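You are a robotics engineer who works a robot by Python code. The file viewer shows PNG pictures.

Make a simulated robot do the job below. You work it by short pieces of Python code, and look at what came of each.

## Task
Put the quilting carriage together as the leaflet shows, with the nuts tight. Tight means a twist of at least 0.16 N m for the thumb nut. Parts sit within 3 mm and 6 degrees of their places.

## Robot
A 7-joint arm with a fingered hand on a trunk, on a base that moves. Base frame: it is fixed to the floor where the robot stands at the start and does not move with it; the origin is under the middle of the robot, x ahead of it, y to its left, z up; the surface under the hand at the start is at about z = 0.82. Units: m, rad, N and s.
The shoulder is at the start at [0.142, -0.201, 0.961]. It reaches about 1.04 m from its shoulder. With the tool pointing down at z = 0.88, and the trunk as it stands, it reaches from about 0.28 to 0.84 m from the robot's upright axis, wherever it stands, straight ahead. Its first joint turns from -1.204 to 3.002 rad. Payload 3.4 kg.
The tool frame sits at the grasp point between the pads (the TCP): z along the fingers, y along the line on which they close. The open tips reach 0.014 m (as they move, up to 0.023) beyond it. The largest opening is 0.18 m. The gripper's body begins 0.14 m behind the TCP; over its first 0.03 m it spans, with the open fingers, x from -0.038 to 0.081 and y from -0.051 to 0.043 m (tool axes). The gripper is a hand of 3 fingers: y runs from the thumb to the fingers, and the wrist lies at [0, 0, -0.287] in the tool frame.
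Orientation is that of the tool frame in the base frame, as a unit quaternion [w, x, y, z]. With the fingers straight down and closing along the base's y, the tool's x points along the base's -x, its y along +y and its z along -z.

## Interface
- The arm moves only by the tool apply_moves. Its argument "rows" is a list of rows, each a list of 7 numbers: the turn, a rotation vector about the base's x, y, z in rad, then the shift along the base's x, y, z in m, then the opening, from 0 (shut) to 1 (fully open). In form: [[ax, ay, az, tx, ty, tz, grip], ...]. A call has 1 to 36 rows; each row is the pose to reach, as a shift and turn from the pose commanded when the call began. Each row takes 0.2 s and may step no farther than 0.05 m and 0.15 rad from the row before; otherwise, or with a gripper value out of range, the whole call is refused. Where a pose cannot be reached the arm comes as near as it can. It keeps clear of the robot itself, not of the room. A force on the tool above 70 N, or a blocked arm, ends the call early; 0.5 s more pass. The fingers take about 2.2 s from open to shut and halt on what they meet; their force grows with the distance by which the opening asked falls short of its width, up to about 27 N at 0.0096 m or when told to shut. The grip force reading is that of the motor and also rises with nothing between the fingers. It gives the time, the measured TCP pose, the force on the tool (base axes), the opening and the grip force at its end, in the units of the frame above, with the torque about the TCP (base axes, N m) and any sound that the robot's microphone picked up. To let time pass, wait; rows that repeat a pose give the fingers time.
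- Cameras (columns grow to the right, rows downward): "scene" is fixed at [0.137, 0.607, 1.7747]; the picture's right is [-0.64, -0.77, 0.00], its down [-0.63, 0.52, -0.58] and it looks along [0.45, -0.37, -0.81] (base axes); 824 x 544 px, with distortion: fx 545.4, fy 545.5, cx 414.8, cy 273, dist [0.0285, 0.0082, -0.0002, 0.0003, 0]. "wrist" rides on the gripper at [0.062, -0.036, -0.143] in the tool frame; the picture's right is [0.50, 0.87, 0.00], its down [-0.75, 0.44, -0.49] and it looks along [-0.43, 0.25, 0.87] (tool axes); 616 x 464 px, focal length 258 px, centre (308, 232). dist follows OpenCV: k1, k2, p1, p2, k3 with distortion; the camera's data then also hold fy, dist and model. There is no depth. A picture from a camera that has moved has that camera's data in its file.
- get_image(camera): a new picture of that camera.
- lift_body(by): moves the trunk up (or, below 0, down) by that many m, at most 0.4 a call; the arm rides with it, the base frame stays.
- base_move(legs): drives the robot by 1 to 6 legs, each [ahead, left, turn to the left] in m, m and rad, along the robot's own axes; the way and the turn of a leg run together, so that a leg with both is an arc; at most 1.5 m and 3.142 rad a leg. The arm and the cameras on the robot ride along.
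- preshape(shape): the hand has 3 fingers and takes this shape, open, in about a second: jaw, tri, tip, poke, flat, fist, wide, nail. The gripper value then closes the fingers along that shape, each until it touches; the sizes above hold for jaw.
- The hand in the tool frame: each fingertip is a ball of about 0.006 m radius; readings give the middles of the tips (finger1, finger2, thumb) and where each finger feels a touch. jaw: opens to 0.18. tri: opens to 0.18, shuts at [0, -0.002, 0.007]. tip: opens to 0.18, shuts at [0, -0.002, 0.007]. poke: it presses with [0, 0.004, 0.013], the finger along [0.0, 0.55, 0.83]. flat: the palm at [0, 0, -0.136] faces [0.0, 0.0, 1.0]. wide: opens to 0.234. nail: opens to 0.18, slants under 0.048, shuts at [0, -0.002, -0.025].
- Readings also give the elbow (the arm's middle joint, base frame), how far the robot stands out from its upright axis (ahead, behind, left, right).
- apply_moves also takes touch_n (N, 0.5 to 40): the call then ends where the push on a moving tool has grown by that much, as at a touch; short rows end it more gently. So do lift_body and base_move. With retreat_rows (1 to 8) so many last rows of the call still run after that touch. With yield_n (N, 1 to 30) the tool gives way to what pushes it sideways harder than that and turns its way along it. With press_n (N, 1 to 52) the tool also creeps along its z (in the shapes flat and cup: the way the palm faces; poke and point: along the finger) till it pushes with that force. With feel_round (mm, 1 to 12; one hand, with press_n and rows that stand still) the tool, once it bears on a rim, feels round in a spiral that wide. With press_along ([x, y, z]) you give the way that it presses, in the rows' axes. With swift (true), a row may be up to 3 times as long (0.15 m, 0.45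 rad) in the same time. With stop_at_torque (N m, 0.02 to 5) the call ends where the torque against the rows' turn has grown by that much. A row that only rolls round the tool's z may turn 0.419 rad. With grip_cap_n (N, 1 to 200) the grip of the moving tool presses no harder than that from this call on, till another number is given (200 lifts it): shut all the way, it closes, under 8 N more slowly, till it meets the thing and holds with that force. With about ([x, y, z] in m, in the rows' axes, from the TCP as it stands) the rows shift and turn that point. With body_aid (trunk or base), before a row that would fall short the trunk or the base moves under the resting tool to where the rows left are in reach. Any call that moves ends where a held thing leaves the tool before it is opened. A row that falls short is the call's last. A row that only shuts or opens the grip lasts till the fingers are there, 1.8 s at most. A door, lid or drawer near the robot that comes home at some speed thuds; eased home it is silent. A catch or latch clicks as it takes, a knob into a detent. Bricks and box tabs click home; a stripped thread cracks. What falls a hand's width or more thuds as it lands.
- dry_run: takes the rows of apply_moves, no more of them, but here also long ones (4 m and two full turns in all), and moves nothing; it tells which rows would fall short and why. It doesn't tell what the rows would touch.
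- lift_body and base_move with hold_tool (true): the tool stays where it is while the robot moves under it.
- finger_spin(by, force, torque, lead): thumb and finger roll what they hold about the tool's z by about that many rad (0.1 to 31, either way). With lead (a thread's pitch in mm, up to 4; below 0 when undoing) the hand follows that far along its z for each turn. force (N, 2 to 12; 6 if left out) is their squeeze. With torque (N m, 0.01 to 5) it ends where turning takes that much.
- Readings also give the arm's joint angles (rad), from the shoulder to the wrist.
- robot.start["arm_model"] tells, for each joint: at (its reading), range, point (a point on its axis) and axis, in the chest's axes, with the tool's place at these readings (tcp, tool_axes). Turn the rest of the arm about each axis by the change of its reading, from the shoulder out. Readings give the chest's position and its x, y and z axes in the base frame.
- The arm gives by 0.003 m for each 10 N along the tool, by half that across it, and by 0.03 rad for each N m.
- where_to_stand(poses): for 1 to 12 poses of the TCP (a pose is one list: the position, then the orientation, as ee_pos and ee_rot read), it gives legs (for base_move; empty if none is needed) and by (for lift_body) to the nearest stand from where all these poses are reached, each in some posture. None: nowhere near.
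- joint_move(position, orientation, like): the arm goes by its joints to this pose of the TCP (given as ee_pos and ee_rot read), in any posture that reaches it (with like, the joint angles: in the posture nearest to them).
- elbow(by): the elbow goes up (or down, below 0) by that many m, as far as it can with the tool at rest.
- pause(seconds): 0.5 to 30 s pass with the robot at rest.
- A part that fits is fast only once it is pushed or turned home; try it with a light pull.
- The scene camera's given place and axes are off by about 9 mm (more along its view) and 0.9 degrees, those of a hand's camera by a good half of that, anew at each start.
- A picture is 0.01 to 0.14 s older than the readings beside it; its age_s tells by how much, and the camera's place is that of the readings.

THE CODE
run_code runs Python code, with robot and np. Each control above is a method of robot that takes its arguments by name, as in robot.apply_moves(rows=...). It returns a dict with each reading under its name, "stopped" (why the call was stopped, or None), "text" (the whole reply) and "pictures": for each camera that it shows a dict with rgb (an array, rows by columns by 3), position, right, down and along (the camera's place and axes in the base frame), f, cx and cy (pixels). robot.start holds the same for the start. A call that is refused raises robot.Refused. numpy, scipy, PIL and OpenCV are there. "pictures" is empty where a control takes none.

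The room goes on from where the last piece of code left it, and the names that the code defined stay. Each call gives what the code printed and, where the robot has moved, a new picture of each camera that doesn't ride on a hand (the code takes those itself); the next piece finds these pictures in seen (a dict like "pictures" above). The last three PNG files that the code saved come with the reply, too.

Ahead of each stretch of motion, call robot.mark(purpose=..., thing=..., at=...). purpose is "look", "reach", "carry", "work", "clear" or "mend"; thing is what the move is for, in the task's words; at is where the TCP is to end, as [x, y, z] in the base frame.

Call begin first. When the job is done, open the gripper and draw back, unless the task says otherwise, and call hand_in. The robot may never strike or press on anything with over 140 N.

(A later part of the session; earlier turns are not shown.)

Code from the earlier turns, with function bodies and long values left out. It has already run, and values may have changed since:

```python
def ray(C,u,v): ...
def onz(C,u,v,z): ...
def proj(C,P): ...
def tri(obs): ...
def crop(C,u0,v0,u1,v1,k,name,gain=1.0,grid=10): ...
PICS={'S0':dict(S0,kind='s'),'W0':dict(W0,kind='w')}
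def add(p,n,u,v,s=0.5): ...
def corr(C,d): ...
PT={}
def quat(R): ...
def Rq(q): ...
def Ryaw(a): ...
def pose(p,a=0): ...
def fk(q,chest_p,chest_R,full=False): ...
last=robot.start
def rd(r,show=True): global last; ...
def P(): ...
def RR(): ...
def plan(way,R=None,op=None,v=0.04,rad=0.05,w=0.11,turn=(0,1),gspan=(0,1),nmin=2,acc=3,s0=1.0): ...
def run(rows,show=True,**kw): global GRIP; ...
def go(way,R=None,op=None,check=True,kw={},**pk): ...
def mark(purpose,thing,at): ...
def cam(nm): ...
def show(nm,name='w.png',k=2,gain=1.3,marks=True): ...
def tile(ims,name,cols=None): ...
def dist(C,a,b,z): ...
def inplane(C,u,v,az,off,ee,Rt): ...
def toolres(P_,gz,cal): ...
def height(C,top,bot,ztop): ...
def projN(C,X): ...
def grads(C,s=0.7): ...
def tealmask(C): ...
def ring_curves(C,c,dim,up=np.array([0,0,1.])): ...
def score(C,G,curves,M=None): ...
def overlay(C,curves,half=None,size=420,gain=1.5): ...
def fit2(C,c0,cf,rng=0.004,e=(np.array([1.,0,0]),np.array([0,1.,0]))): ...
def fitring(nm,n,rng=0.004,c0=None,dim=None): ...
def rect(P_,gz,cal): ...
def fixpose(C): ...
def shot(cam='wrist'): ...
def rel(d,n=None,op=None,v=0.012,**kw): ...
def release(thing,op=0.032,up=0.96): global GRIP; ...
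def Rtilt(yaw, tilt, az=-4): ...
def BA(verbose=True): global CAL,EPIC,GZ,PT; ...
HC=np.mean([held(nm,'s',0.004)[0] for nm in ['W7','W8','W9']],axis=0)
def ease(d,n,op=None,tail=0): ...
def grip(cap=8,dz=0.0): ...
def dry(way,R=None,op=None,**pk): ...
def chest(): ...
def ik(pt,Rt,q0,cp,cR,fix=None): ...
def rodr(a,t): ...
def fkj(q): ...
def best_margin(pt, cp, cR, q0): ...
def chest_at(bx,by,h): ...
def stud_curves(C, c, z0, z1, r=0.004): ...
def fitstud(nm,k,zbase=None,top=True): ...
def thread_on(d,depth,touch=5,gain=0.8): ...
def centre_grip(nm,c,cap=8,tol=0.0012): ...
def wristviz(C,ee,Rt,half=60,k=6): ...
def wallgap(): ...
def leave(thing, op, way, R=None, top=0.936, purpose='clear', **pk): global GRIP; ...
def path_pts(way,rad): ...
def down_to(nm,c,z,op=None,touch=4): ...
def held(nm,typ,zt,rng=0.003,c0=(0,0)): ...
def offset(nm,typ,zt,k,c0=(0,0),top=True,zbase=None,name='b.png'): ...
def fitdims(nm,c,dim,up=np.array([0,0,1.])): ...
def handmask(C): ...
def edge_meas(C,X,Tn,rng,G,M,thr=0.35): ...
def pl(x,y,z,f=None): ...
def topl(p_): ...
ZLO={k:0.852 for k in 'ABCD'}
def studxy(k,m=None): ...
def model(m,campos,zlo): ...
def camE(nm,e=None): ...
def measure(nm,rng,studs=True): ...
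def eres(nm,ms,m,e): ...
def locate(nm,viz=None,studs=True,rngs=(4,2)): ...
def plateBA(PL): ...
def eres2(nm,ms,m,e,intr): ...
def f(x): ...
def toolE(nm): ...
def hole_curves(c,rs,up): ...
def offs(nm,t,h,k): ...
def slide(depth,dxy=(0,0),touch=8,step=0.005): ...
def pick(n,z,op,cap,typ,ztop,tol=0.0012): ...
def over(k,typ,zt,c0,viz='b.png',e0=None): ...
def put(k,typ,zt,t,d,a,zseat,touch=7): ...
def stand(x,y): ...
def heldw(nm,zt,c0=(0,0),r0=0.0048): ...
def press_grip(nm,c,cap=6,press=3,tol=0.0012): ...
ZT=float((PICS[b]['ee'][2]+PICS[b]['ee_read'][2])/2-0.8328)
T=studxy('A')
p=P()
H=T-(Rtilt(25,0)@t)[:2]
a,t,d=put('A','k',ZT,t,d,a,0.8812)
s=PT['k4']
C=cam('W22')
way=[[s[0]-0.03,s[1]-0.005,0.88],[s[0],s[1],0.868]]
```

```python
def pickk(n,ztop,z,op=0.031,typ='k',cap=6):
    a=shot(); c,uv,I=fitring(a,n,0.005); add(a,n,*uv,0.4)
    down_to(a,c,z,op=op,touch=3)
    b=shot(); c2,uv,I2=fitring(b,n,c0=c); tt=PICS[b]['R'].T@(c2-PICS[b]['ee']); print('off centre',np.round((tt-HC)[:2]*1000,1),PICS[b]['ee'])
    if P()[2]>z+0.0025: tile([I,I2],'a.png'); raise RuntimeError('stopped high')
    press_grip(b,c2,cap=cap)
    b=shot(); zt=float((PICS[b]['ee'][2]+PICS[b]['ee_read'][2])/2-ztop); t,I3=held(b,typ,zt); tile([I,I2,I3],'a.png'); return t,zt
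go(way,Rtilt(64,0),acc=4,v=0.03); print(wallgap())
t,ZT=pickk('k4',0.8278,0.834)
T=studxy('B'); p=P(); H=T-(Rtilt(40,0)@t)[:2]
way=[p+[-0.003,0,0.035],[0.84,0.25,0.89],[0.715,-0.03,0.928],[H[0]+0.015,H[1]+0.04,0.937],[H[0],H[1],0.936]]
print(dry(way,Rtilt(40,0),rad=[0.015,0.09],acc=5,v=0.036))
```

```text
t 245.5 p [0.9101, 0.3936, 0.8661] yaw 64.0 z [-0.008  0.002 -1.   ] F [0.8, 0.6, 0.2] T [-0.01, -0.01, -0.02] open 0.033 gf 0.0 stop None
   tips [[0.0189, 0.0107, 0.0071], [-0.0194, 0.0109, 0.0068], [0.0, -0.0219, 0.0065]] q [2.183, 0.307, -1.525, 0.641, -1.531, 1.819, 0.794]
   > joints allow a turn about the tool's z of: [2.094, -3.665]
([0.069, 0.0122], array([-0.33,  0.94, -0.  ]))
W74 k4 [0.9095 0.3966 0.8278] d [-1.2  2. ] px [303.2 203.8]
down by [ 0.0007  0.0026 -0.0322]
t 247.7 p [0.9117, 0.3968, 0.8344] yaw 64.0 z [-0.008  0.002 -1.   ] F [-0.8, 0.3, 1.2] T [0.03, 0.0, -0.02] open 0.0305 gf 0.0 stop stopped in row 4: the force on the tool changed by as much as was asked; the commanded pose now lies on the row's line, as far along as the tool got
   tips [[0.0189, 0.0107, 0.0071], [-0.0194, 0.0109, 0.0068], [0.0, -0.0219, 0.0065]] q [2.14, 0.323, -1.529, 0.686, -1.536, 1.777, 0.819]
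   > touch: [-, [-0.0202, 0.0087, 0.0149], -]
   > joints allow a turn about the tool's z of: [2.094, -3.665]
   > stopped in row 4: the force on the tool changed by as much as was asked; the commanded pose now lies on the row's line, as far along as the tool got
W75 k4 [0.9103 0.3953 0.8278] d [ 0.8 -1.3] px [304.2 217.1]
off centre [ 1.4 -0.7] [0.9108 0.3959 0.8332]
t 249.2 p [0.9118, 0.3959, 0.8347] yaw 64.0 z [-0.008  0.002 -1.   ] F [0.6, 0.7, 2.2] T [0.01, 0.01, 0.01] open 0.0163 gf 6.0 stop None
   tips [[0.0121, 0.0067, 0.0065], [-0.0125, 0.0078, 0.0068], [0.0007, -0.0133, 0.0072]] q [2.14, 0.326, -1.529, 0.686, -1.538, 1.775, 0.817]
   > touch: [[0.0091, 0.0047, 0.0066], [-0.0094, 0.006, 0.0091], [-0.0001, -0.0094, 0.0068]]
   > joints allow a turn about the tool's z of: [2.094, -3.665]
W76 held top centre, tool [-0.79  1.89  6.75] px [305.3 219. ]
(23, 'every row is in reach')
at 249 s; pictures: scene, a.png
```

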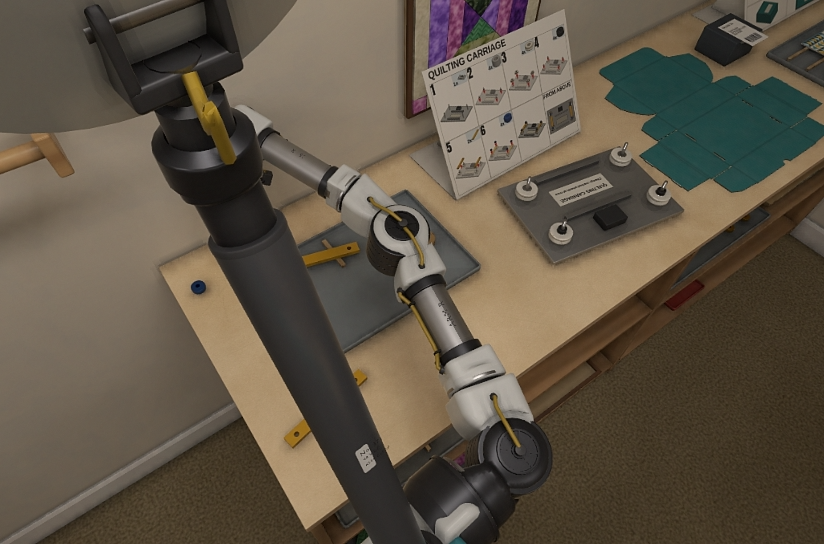

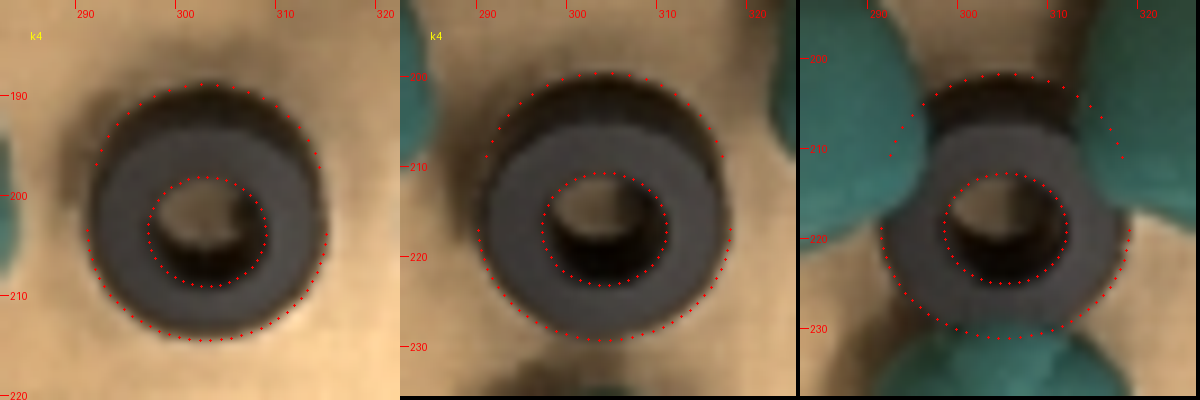

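```python
mark('carry','black collar',[*T,0.881])
go(way,Rtilt(40,0),rad=[0.015,0.09],acc=5,v=0.036)
a,t,d=over('B','k',ZT,t)
if np.linalg.norm(d[:2])<0.006 and last['opening']>0.013:
    a,t,d=put('B','k',ZT,t,d,a,0.8802)
```

```text
t 255.0 p [0.6482, -0.1813, 0.9339] yaw 40.1 z [-0.004 -0.008 -1.   ] F [0.2, 0.2, 0.9] T [-0.01, 0.0, 0.03] open 0.0174 gf 5.5 stop None
   tips [[0.0119, 0.006, 0.006], [-0.0133, 0.0072, 0.0072], [0.0007, -0.0133, 0.0072]] q [2.503, 1.21, -1.607, 0.665, -1.873, 2.018, 0.243]
   > touch: [[0.0082, 0.005, 0.006], [-0.009, 0.0053, 0.0073], [-0.0003, -0.0088, 0.007]]
   > joints allow a turn about the tool's z of: [2.793, -3.142]
[-0.2  1.3  1.3  4.6  6.5  0.3] (156, 0.16203465762606117, {'ef': 36, 'en': 41, 'l0': 17, 'l1': 20, 'l2': 16})
W77 held top centre, tool [-0.96  1.49  6.75] px [304.7 219. ]
W77 stud B offset mm [ -1.08   1.69 -16.21] tool z [-0.0084 -0.0099 -0.9999]
t 255.9 p [0.6467, -0.1792, 0.9236] yaw 40.1 z [-0.001 -0.004 -1.   ] F [0.6, 0.4, -0.1] T [-0.03, 0.02, 0.03] open 0.0174 gf 5.9 stop None
   tips [[0.0131, 0.007, 0.006], [-0.0119, 0.0079, 0.0072], [0.0007, -0.0133, 0.0072]] q [2.482, 1.239, -1.6, 0.709, -1.852, 2.009, 0.269]
   > touch: [[0.0087, 0.0059, 0.0061], [-0.0085, 0.0052, 0.0074], [-0.0009, -0.009, 0.0076]]
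   > joints allow a turn about the tool's z of: [2.618, -3.142]
[-1.5  0.8  0.6  6.8  8.3 -1. ] (145, 0.16271723507713953, {'ef': 35, 'en': 36, 'l0': 16, 'l1': 19, 'l2': 16})
W78 held top centre, tool [-0.9   1.48  6.75] px [304.8 218.9]
W78 stud B offset mm [ 0.41 -0.03 -6.3 ] tool z [-0.0076 -0.0076 -0.9999]
t 258.6 p [0.6478, -0.1785, 0.8822] yaw 40.1 z [ 0.004 -0.001 -1.   ] F [-1.0, 1.2, 3.3] T [0.07, -0.04, 0.0] open 0.0174 gf 6.1 stop None
   tips [[0.0119, 0.0074, 0.0058], [-0.0116, 0.0069, 0.0074], [0.0007, -0.0133, 0.0072]] q [2.389, 1.297, -1.592, 0.784, -1.794, 1.941, 0.307]
   > touch: [[0.0093, 0.0053, 0.0066], [-0.0099, 0.0059, 0.0086], [0.0002, -0.009, 0.0072]]
   > joints allow a turn about the tool's z of: [2.618, -3.142]
W79 [ 0.6475 -0.1817  0.882 ] seat 0.8802
at 259 s; pictures: scene, b.png, c.png, a.png
```

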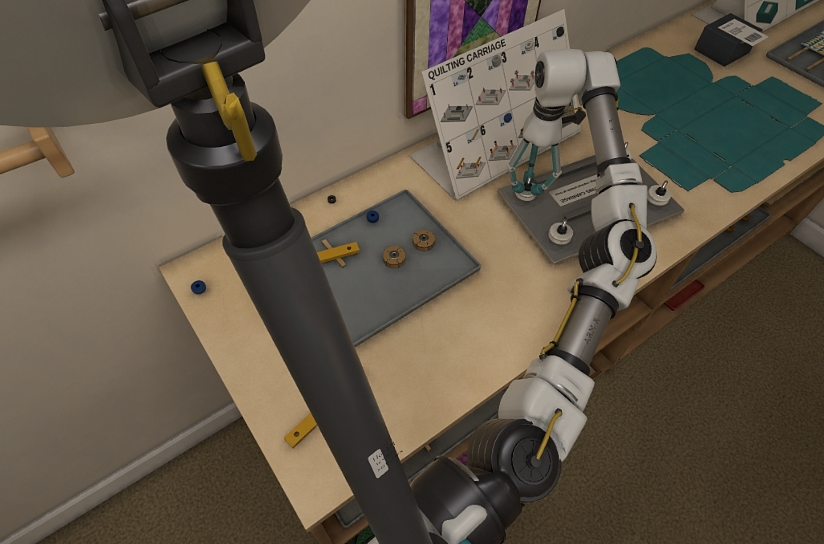

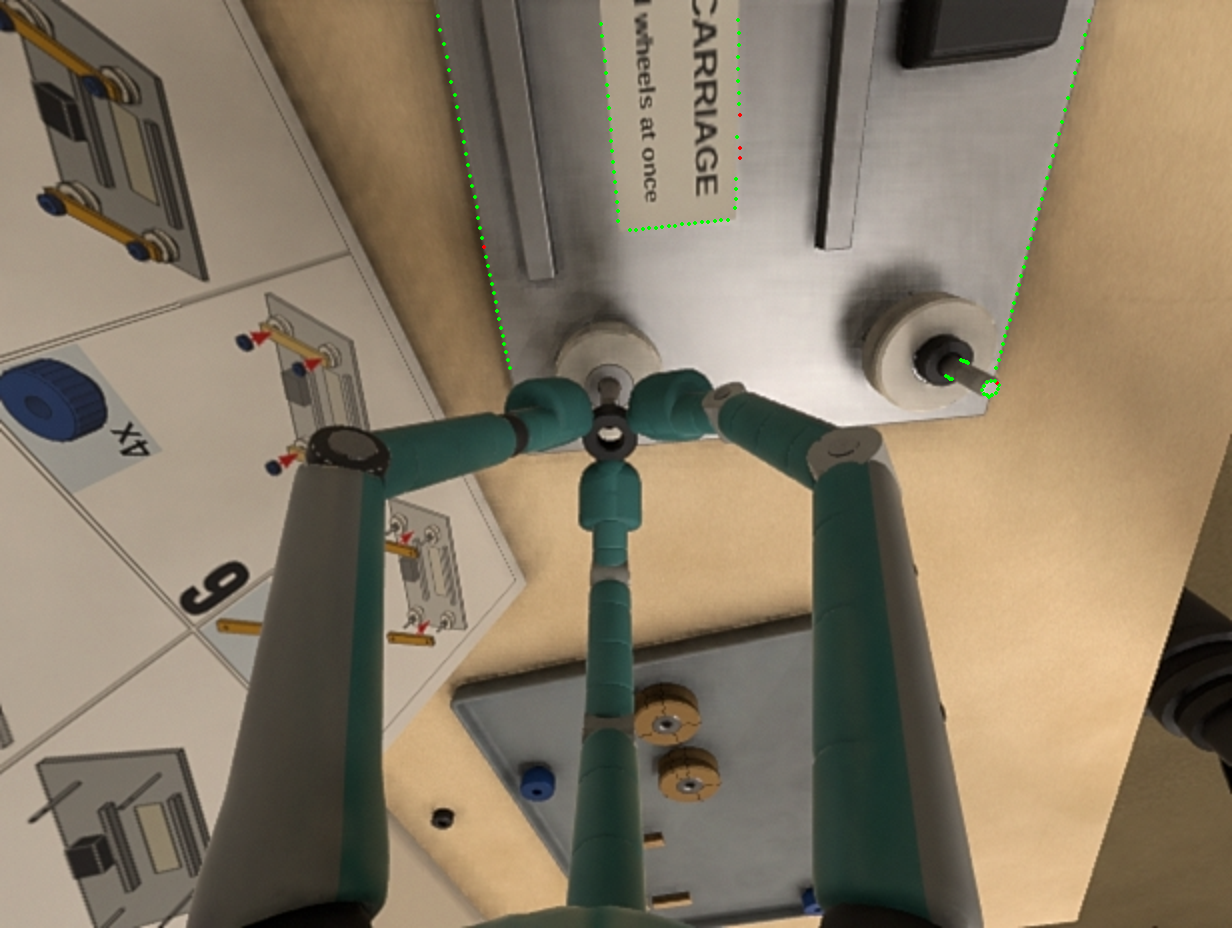

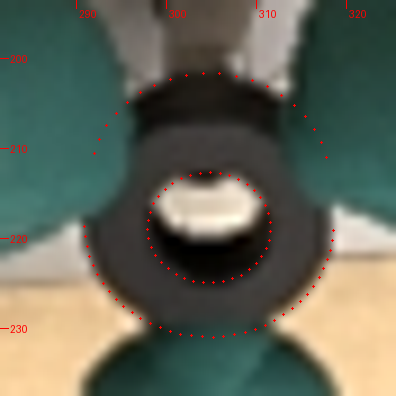

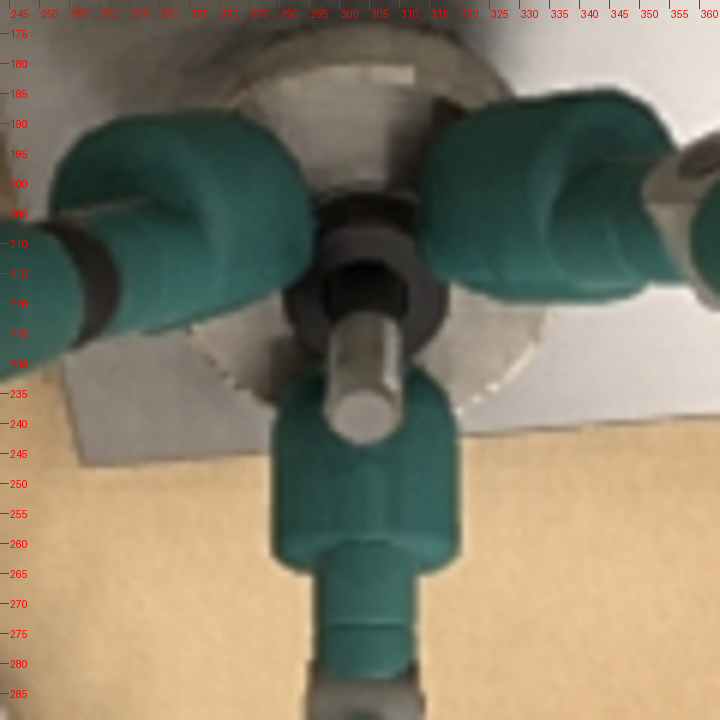

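```python
ZLO['B']=0.876
release('black collar',op=0.032,up=0.932)
s=PT['k3']; mark('reach','black collar',[*s[:2],0.8345])
go([[0.70,-0.03,0.928],[0.78,0.11,0.905],[s[0]-0.07,s[1]-0.003,0.885]],Rtilt(26,2.5),rad=0.08,acc=3,v=0.038)
rd(robot.lift_body(by=-0.03,hold_tool=True)); print(last['chest position'])
way=[[s[0]-0.02,s[1],0.872],[s[0]-0.002,s[1],0.864]]
print(dry(way,Rtilt(26,2.5),acc=3,v=0.02)); print(wallgap())
```

```text
t 260.9 p [0.6455, -0.1795, 0.9301] yaw 40.1 z [ 0.004  0.001 -1.   ] F [0.2, -0.3, -0.4] T [-0.01, -0.02, 0.03] open 0.0312 gf 0.1 stop None
   tips [[0.0191, 0.0118, 0.0066], [-0.0188, 0.011, 0.0079], [0.0003, -0.0226, 0.0073]] q [2.48, 1.23, -1.574, 0.691, -1.873, 2.021, 0.257]
   > joints allow a turn about the tool's z of: [2.793, -3.142]
t 264.3 p [0.869, 0.1647, 0.8838] yaw 25.9 z [ 0.036 -0.006 -0.999] F [-0.2, 0.2, 0.1] T [0.01, -0.01, 0.02] open 0.0312 gf 0.0 stop None
   tips [[0.0191, 0.0118, 0.0066], [-0.0188, 0.011, 0.0079], [0.0003, -0.0226, 0.0073]] q [2.211, 0.733, -1.55, 0.84, -1.571, 1.82, 1.223]
   > joints allow a turn about the tool's z of: [1.745, -4.189]
t 265.5 p [0.8673, 0.1648, 0.8858] yaw 25.9 z [ 0.043 -0.007 -0.999] F [0.0, 0.3, 0.9] T [-0.02, 0.01, -0.04] open 0.0312 gf 0.1 stop None
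   tips [[0.0191, 0.0118, 0.0066], [-0.0188, 0.011, 0.0079], [0.0003, -0.0226, 0.0073]] q [2.332, 0.754, -1.569, 0.878, -1.546, 1.864, 1.243]
[0.2267, 0.5344, 0.969]
(6, 'every row is in reach')
([0.0973, 0.0695], array([-0.12,  0.99, -0.02]))
at 265 s; pictures: scene
```

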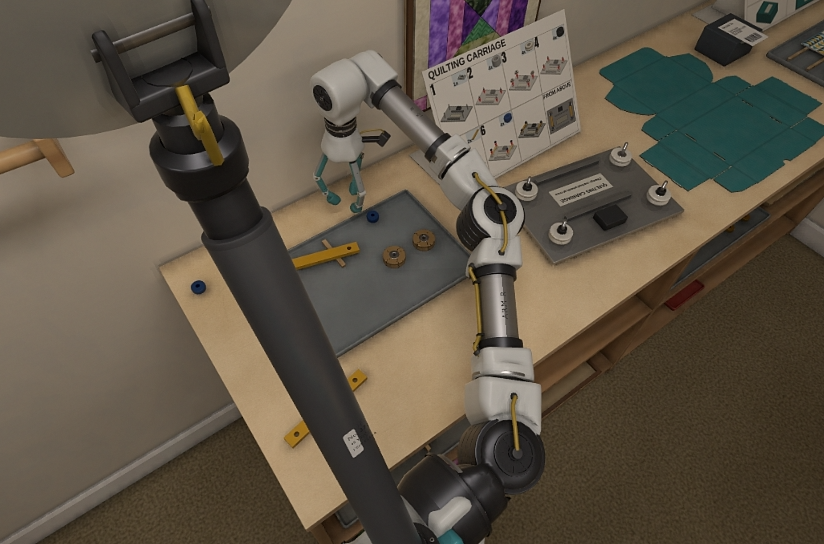

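```python
go(way,Rtilt(26,2.5),acc=3,v=0.02); print(wallgap())
assert min(wallgap()[0])>0.006
t,ZT=pickk('k3',0.8278,0.8345); print(wallgap())
UPT=Rtilt(26,2.5).T@[0,0,1]
```

```text
t 267.3 p [0.9381, 0.1699, 0.8637] yaw 25.9 z [ 0.039 -0.008 -0.999] F [-0.3, 0.7, 1.5] T [0.0, 0.0, 0.02] open 0.0312 gf 0.1 stop None
   tips [[0.0191, 0.0118, 0.0066], [-0.0188, 0.011, 0.0079], [0.0003, -0.0226, 0.0073]] q [2.281, 0.504, -1.592, 0.408, -1.587, 1.805, 1.014]
   > joints allow a turn about the tool's z of: [1.92, -3.84]
([0.0161, 0.02], array([ 0.11,  0.99, -0.01]))
W80 k3 [0.9379 0.1701 0.8278] d [0.6 1.1] px [305.3 200.5]
down by [-0.0003 -0.001  -0.0291]
t 269.0 p [0.9367, 0.1688, 0.8343] yaw 25.9 z [ 0.039 -0.008 -0.999] F [-0.1, 0.9, 1.7] T [-0.01, 0.08, 0.02] open 0.0309 gf 0.1 stop None
   tips [[0.0191, 0.0118, 0.0066], [-0.0188, 0.011, 0.0079], [0.0003, -0.0226, 0.0073]] q [2.239, 0.548, -1.585, 0.49, -1.58, 1.765, 1.054]
   > touch: [[0.0184, 0.0115, 0.0144], -, -]
   > joints allow a turn about the tool's z of: [1.92, -4.014]
W81 k3 [0.9374 0.1688 0.8278] d [-0.5 -1.3] px [304.7 218.7]
off centre [-0.4  0.7] [0.9368 0.1671 0.8351]
t 270.4 p [0.937, 0.1682, 0.8347] yaw 25.9 z [ 0.039 -0.008 -0.999] F [-0.9, -0.2, 2.1] T [0.02, 0.02, 0.05] open 0.0171 gf 5.9 stop None
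   tips [[0.0137, 0.0079, 0.0066], [-0.0123, 0.0068, 0.0071], [0.0, -0.013, 0.0069]] q [2.238, 0.545, -1.587, 0.483, -1.581, 1.765, 1.051]
   > mean force: [-0.79, 0.08, 2.47]
   > touch: [[0.0108, 0.0061, 0.008], [-0.0078, 0.0056, 0.0063], [0.0001, -0.0087, 0.0072]]
   > joints allow a turn about the tool's z of: [1.92, -4.014]
W82 held top centre, tool [0.06 2.1  6.83] px [306.2 218.2]
([0.0185, 0.0174], array([ 0.07,  1.  , -0.01]))
at 270 s; pictures: scene, a.png
```

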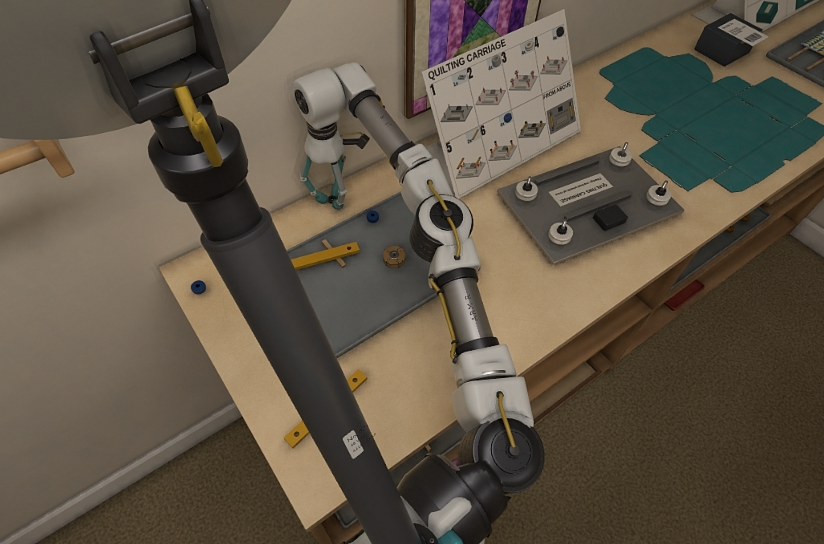

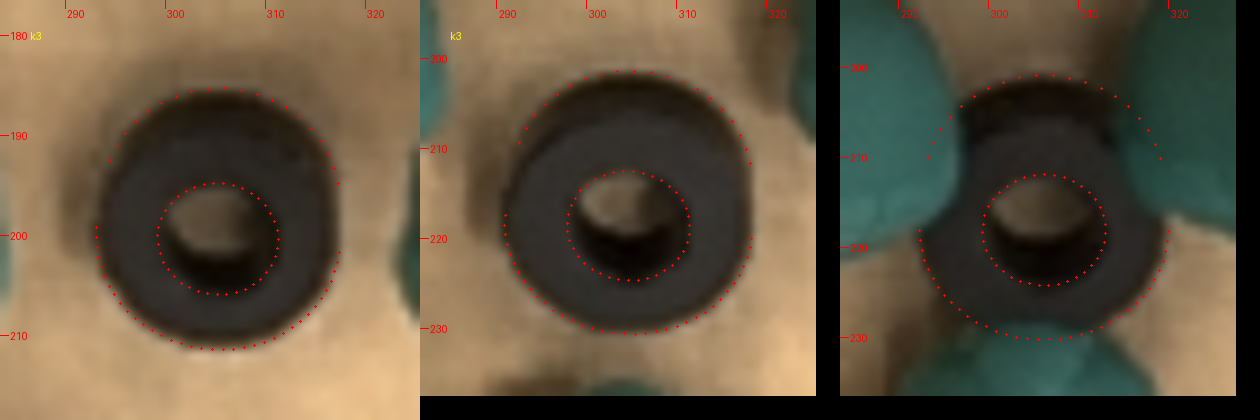

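```python
T=studxy('C'); mark('carry','black collar',[*T,0.881]); p=P()
go([p+[-0.004,0,0.03],[0.80,0.175,0.885],[0.69,0.17,0.895]],Rtilt(26,2.5),rad=[0.015,0.05],acc=4,v=0.034)
assert last['opening']>0.013
rd(robot.lift_body(by=0.155,hold_tool=True)); print(last['chest position'])
stand(0.074,0.30)
H=T-(Rtilt(26,2.5)@t)[:2]
go([[0.645,-0.10,0.948],[H[0]+0.005,H[1]+0.05,0.948],[H[0],H[1],0.94]],Rtilt(26,2.5),rad=0.04,acc=4,v=0.036)
a,t,d=over('C','k',ZT,t)
```

```text
t 273.7 p [0.6903, 0.1681, 0.8946] yaw 26.1 z [ 0.044 -0.002 -0.999] F [0.0, -0.4, -0.4] T [0.0, 0.02, -0.01] open 0.0173 gf 5.5 stop None
   tips [[0.0137, 0.0079, 0.0066], [-0.0123, 0.0068, 0.0071], [0.0, -0.013, 0.0069]] q [2.442, 1.164, -1.524, 1.606, -1.401, 1.967, 1.585]
   > touch: [[0.0084, 0.0065, 0.0068], [-0.0084, 0.0057, 0.0066], [-0.0004, -0.0091, 0.0069]]
   > joints allow a turn about the tool's z of: [1.396, -4.538]
t 276.5 p [0.69, 0.1677, 0.8943] yaw 26.4 z [ 0.044 -0.002 -0.999] F [0.2, 0.2, 0.4] T [-0.02, 0.01, 0.01] open 0.0172 gf 6.0 stop None
   tips [[0.0137, 0.0079, 0.0066], [-0.0123, 0.0068, 0.0071], [0.0, -0.013, 0.0069]] q [1.986, 1.101, -1.752, 1.504, -1.482, 1.588, 1.503]
   > touch: [[0.0084, 0.0061, 0.007], [-0.0087, 0.0058, 0.006], [0.0001, -0.0087, 0.0067]]
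[0.1478, 0.5323, 1.1192]
t 278.5 p [0.6698, -0.0627, 0.8962] yaw 26.0 z [ 0.047 -0.008 -0.999] F [-0.6, -0.1, -0.3] T [-0.04, 0.01, -0.03] open 0.0156 gf 6.2 stop None
   tips [[0.0137, 0.0079, 0.0066], [-0.0123, 0.0068, 0.0071], [0.0, -0.013, 0.0069]] q [1.991, 1.093, -1.751, 1.511, -1.484, 1.593, 1.517]
   > touch: [[0.0089, 0.0059, 0.0071], [-0.0081, 0.0054, 0.0065], [-0.0001, -0.0087, 0.0075]]
base [0.0799, 0.3057, -0.004] [0.651, 0.269, 0.245, 0.606]
t 282.0 p [0.579, -0.4457, 0.9393] yaw 26.0 z [ 0.043 -0.    -0.999] F [0.4, -0.3, -0.7] T [-0.03, 0.03, -0.02] open 0.0154 gf 6.2 stop None
   tips [[0.0116, 0.008, 0.0074], [-0.0124, 0.0069, 0.0076], [0.0005, -0.012, 0.0075]] q [2.023, 1.314, -1.613, 0.716, -1.691, 1.749, 0.496]
   > touch: [[0.0077, 0.0061, 0.0073], [-0.0096, 0.006, 0.0072], [-0.0003, -0.0085, 0.0072]]
   > joints allow a turn about the tool's z of: [2.443, -3.316]
[ 1.2  1.8 -1.4  0.1  4.3 -2.2] (164, 0.1450535294426199, {'ef': 29, 'en': 33, 'el': 16, 'l0': 12, 'l1': 40, 'l2': 13})
W83 held top centre, tool [-0.77  2.15  6.83] px [305.7 219.1]
W83 stud C offset mm [  0.66   2.55 -22.71] tool z [ 0.0412 -0.001  -0.9992]
at 282 s; pictures: scene, b.png, c.png
```

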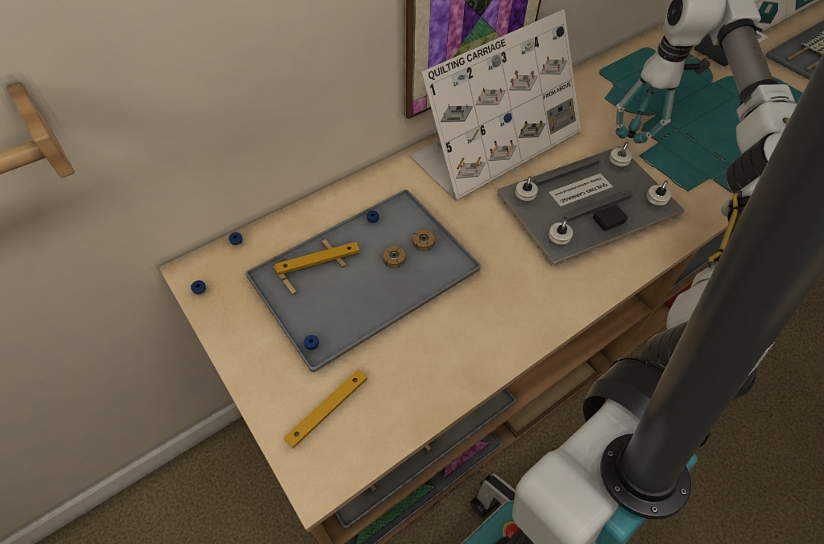

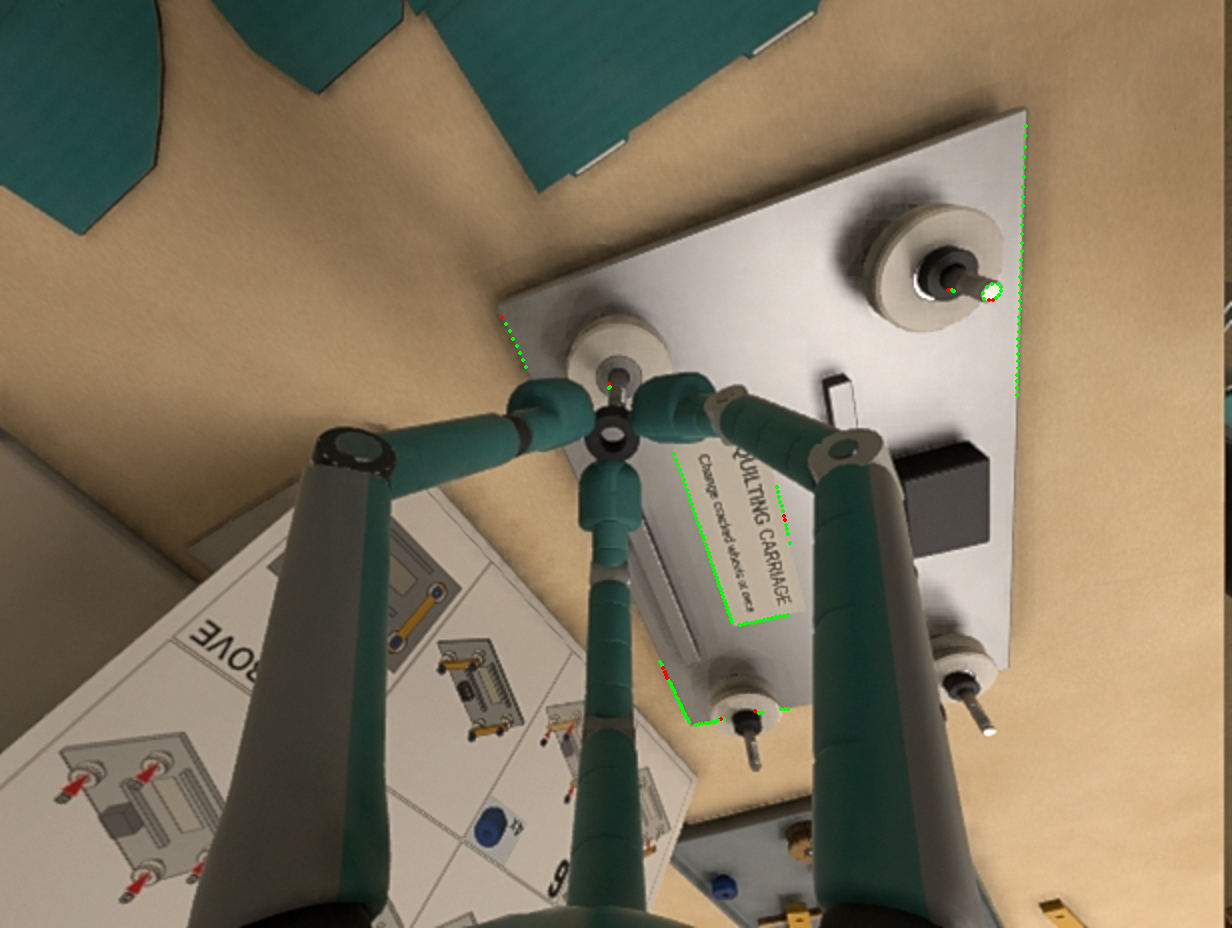

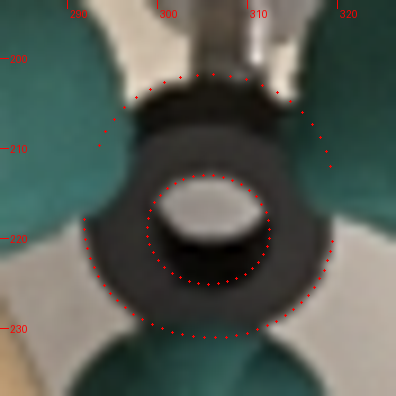

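```python
a,t,d=put('C','k',ZT,t,d,a,0.8808)
ZLO['C']=0.876
print(PT['b1a'],PT['b1b'],PT['b2a'],PT['b2b'])
for n in ('b1','b2'):
    v=PT[n+'a']-PT[n+'b']; print(n,np.degrees(np.arctan2(v[1],v[0])),(PT[n+'a']+PT[n+'b'])/2)
```

```text
t 283.9 p [0.5808, -0.443, 0.9221] yaw 26.0 z [ 0.043 -0.    -0.999] F [0.6, -0.1, 0.6] T [-0.01, 0.03, -0.02] open 0.0167 gf 5.8 stop None
   tips [[0.0116, 0.008, 0.0074], [-0.0128, 0.0063, 0.0068], [0.0005, -0.012, 0.0075]] q [1.979, 1.33, -1.611, 0.745, -1.667, 1.714, 0.515]
   > touch: [[0.0097, 0.0062, 0.0062], [-0.009, 0.0059, 0.0067], [0.0006, -0.0086, 0.0072]]
   > joints allow a turn about the tool's z of: [2.443, -3.491]
[ 0.5  1.8 -1.   1.3  1.3 -3.2] (211, 0.12058780586033918, {'ef': 29, 'en': 90, 'el': 16, 'l0': 8, 'l1': 40, 'l2': 11})
W84 held top centre, tool [-0.81  2.31  6.83] px [305.8 219.3]
W84 stud C offset mm [-0.58 -0.29 -5.19] tool z [ 0.0419 -0.0047 -0.9991]
t 286.7 p [0.5794, -0.4408, 0.8816] yaw 26.0 z [ 0.048 -0.001 -0.999] F [0.1, -0.1, 4.5] T [0.03, 0.06, 0.04] open 0.0172 gf 6.0 stop None
   tips [[0.0118, 0.0071, 0.0062], [-0.0129, 0.0061, 0.0076], [0.0002, -0.0125, 0.0074]] q [1.883, 1.354, -1.614, 0.775, -1.611, 1.632, 0.527]
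   > touch: [[0.0106, 0.0066, 0.0092], [-0.0089, 0.0078, 0.0088], [0.0, -0.0091, 0.0075]]
   > joints allow a turn about the tool's z of: [2.443, -3.491]
W85 [ 0.5788 -0.4421  0.8814] seat 0.8808
[0.8292 0.3619 0.8414] [0.782  0.2303 0.8413] [0.5153 0.539  0.8282] [0.532  0.4005 0.8282]
b1 70.26689998380726 [0.8056 0.2961 0.8414]
b2 96.90573396037188 [0.5237 0.4697 0.8282]
at 287 s; pictures: scene, b.png, c.png, a.png
```

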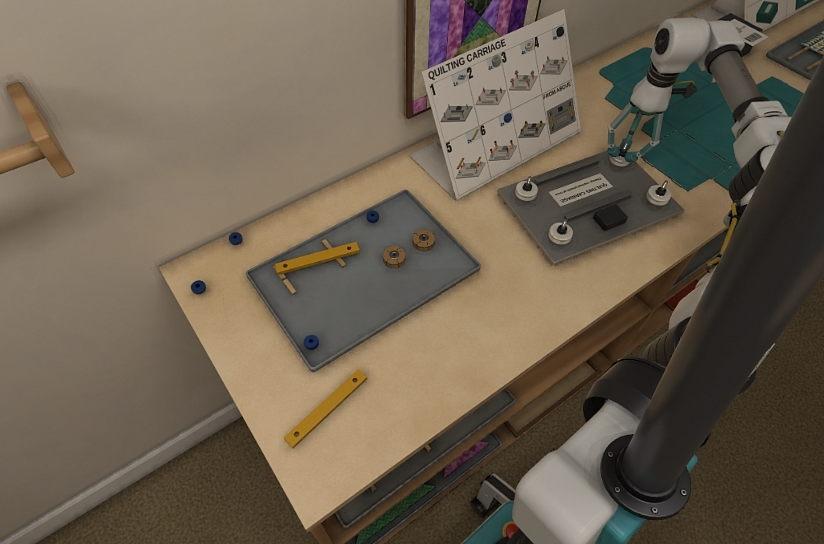

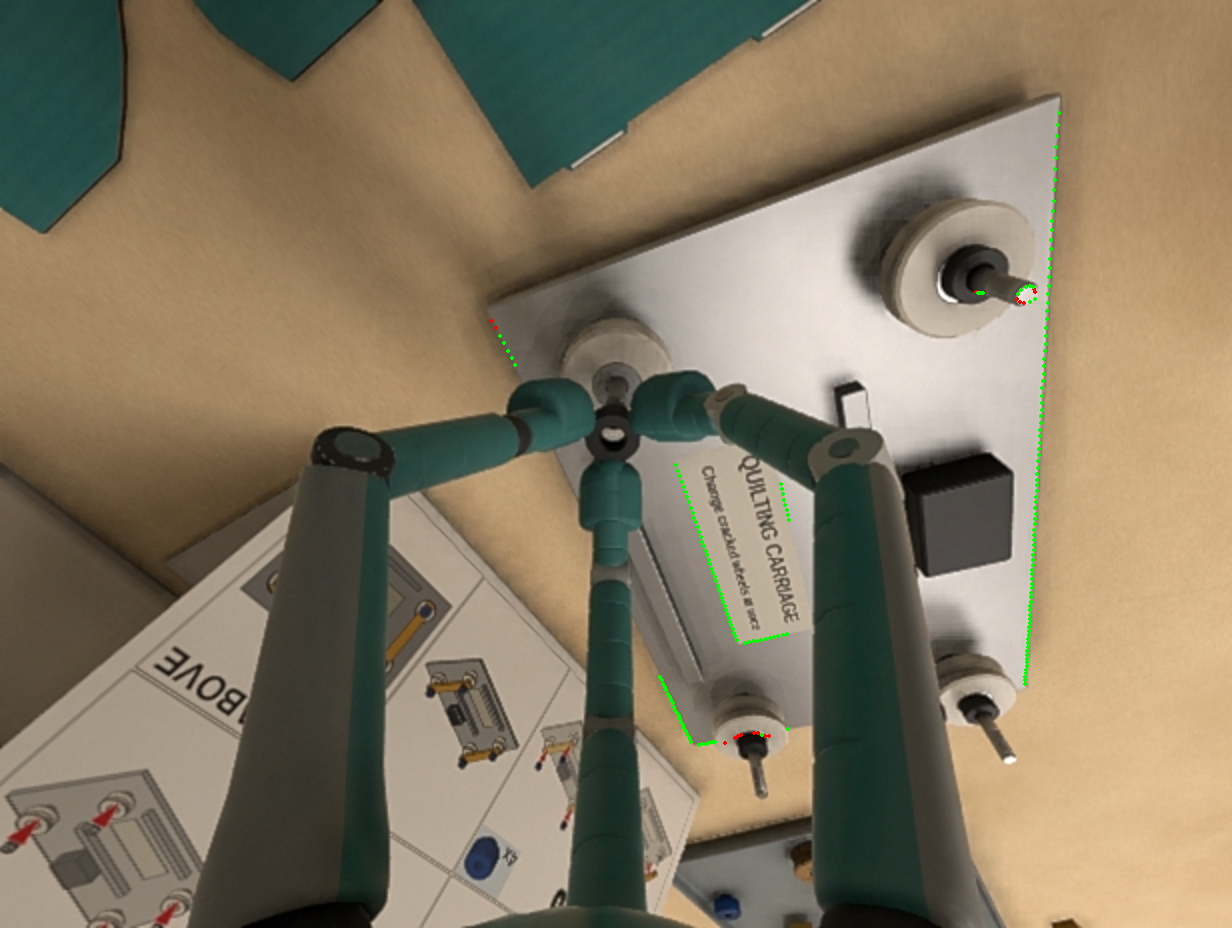

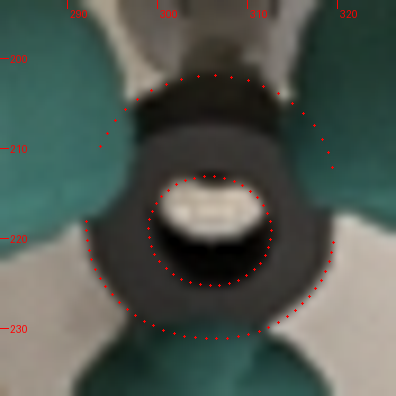

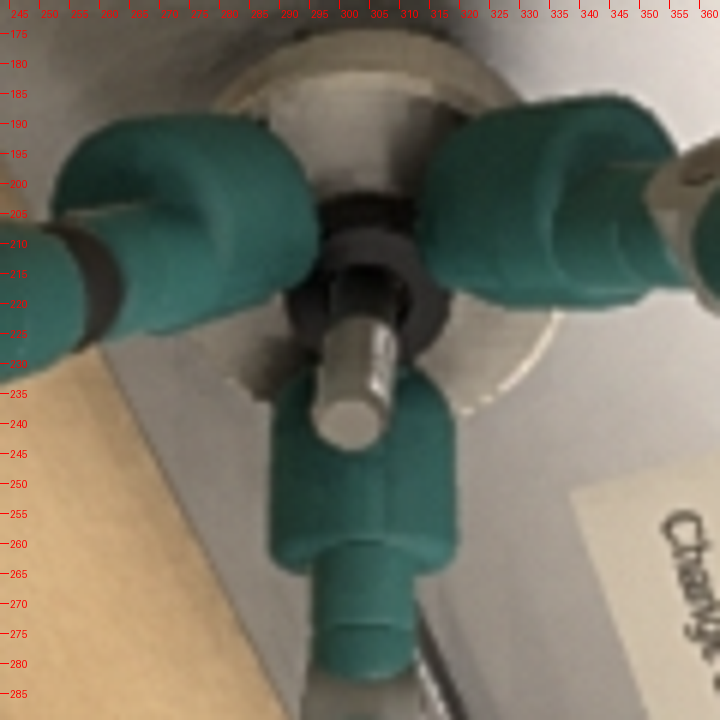

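```python
UPT=np.array([0,0,-1.])
C=cam('W29'); bc=(PT['b1a']+PT['b1b'])/2; Rb=Rtilt(70.3,0)
for uv in [(429,178),(433,187),(553,117),(559,128),(517,264),(570,253)]: print('block in tool axes',np.round(Rb.T@(onz(C,*uv,0.833)-bc)*1000))
release('black collar',op=0.032,up=0.932)
Y0=np.array([0,-0.0063,0])
H=bc-Rb@(HC+Y0); mark('reach','yellow bar',[*H[:2],0.8445])
go([[0.60,-0.30,0.945],[0.64,0.0,0.945],[H[0]-0.03,H[1]-0.05,0.905],[H[0],H[1],0.885]],Rb,op=0.056,rad=0.08,acc=4,v=0.04)
a=shot(); show(a); print(wallgap())
r1=fitring(a,'b1a'); r2=fitring(a,'b1b'); tile([r1[2],r2[2]],'a.png')
```

```text
block in tool axes [ 29. -50.   8.]
block in tool axes [ 21. -47.   8.]
block in tool axes [52. 27.  8.]
block in tool axes [44. 33.  8.]
block in tool axes [-69.  23.   8.]
block in tool axes [-67.  64.   8.]
t 289.9 p [0.5792, -0.4422, 0.931] yaw 26.0 z [ 0.045  0.    -0.999] F [0.0, -0.6, 0.3] T [0.04, 0.01, 0.01] open 0.0327 gf 0.0 stop None
   tips [[0.0198, 0.0117, 0.0081], [-0.0205, 0.0107, 0.0072], [-0.0003, -0.0224, 0.0068]] q [1.983, 1.326, -1.581, 0.737, -1.691, 1.738, 0.508]
   > joints allow a turn about the tool's z of: [2.443, -3.491]
t 295.8 p [0.8007, 0.2964, 0.8857] yaw 70.2 z [-0.002  0.003 -1.   ] F [0.3, -0.3, -0.1] T [0.05, 0.0, -0.02] open 0.0541 gf 0.0 stop None
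   tips [[0.0288, 0.0169, 0.0079], [-0.031, 0.0184, 0.0077], [0.0005, -0.0342, 0.0069]] q [1.815, 0.173, -1.602, 0.792, -1.497, 1.621, 0.958]
   > joints allow a turn about the tool's z of: [2.094, -3.84]
([0.1874, 0.0984], array([-0.57,  0.82, -0.  ]))
W86 b1a [0.8293 0.3624 0.8414] d [0.1 0.5] px [262.9 257.8]
W86 b1b [0.7821 0.2317 0.8413] d [0.1 1.4] px [346. 117.]
at 296 s; pictures: scene, w.png, a.png
```

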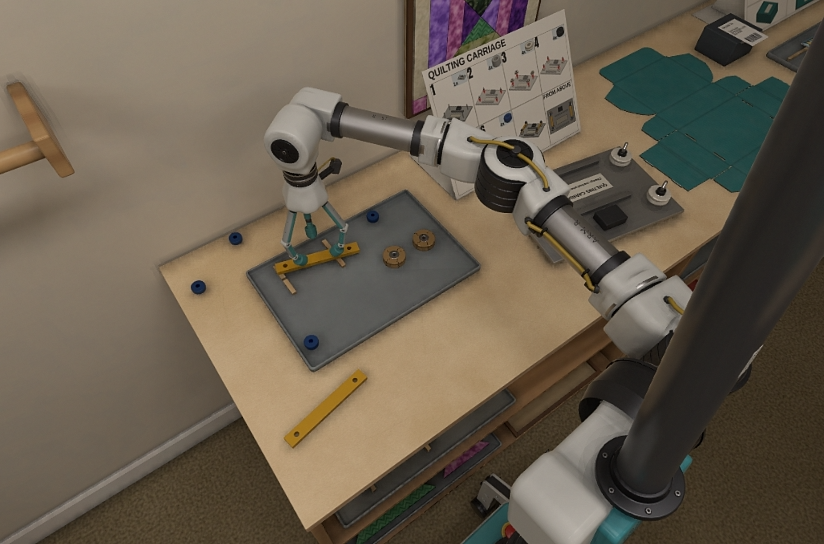

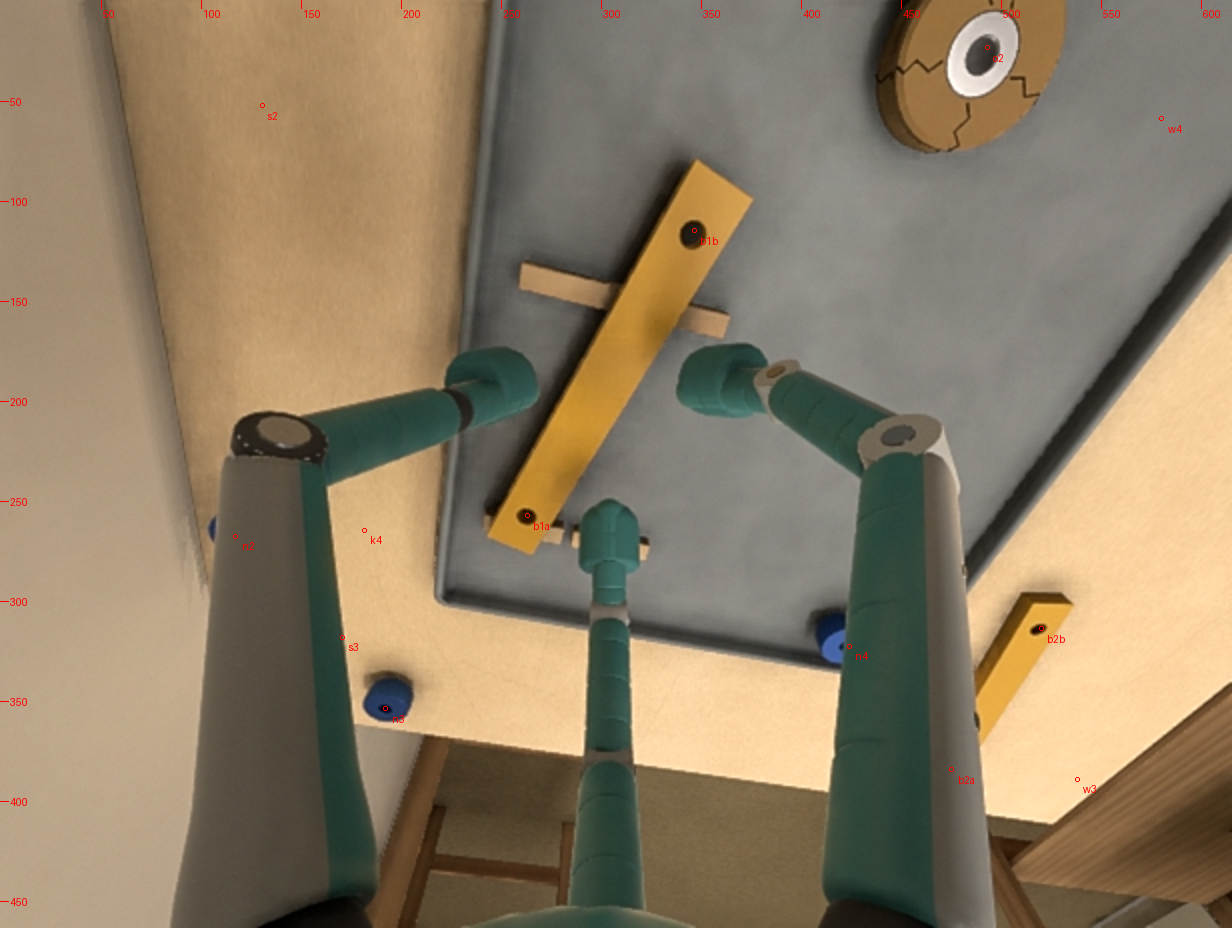

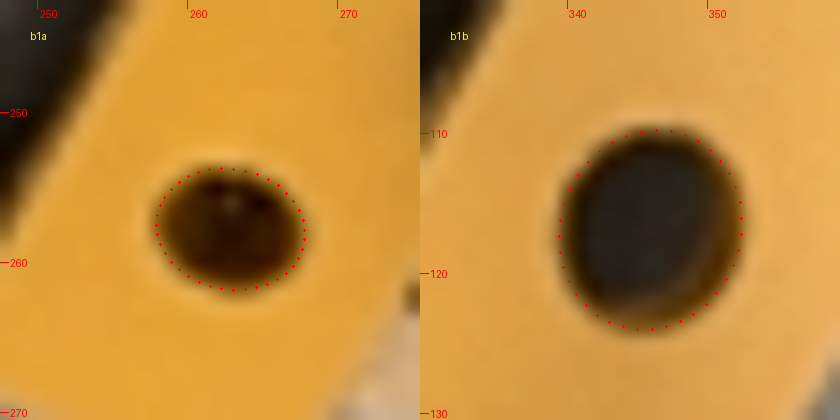

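```python
bc=(r1[0]+r2[0])/2; v=r1[0]-r2[0]; print(np.degrees(np.arctan2(v[1],v[0])),np.linalg.norm(v))
down_to(a,bc-Rb@Y0,0.8442,touch=3)
def barin(nm,ztop=None,zt=None,g=None):
    C=cam(nm); ee,Rt=PICS[nm]['ee'],PICS[nm]['R']; out=[];ims=[]
    zt=float(ee[2]-ztop) if zt is None else zt
    for i,sx in enumerate((0.07,-0.07)):
        c0=np.array([sx+HC[0],HC[1]+Y0[1],zt]) if g is None else np.array([*g[i][:2],zt])
        up=-Rt[:,2]; c=fit2(C,ee+Rt@c0,lambda c:hole_curves(c,(0.0047,),up),0.004,e=(Rt[:,0],Rt[:,1])); out.append(Rt.T@(c-ee)); ims.append(overlay(C,hole_curves(c,(0.0047,),up)))
    v=out[0]-out[1]; print(nm,'holes in tool',np.round(np.array(out)*1000,2).tolist(),'len',round(np.linalg.norm(v),4),'ang',round(np.degrees(np.arctan2(v[1],v[0])),2))
    return out,ims
b=shot(); hs,ims=barin(b,ztop=0.8414); show(b,marks=False)
```

```text
70.15558399532269 0.13889364440997656
down by [-0.001   0.0015 -0.0407]
t 297.9 p [0.7995, 0.2996, 0.8444] yaw 70.2 z [-0.002  0.003 -1.   ] F [-0.2, -0.1, -0.4] T [0.01, 0.02, -0.05] open 0.0541 gf 0.0 stop None
   tips [[0.0288, 0.0169, 0.0079], [-0.031, 0.0184, 0.0077], [0.0005, -0.0342, 0.0069]] q [1.761, 0.175, -1.618, 0.806, -1.518, 1.567, 0.969]
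   > joints allow a turn about the tool's z of: [1.92, -3.84]
W87 holes in tool [[68.97, -5.41, 0.78], [-68.18, -5.06, 0.78]] len 0.1372 ang -0.15
at 298 s; pictures: scene, w.png
```

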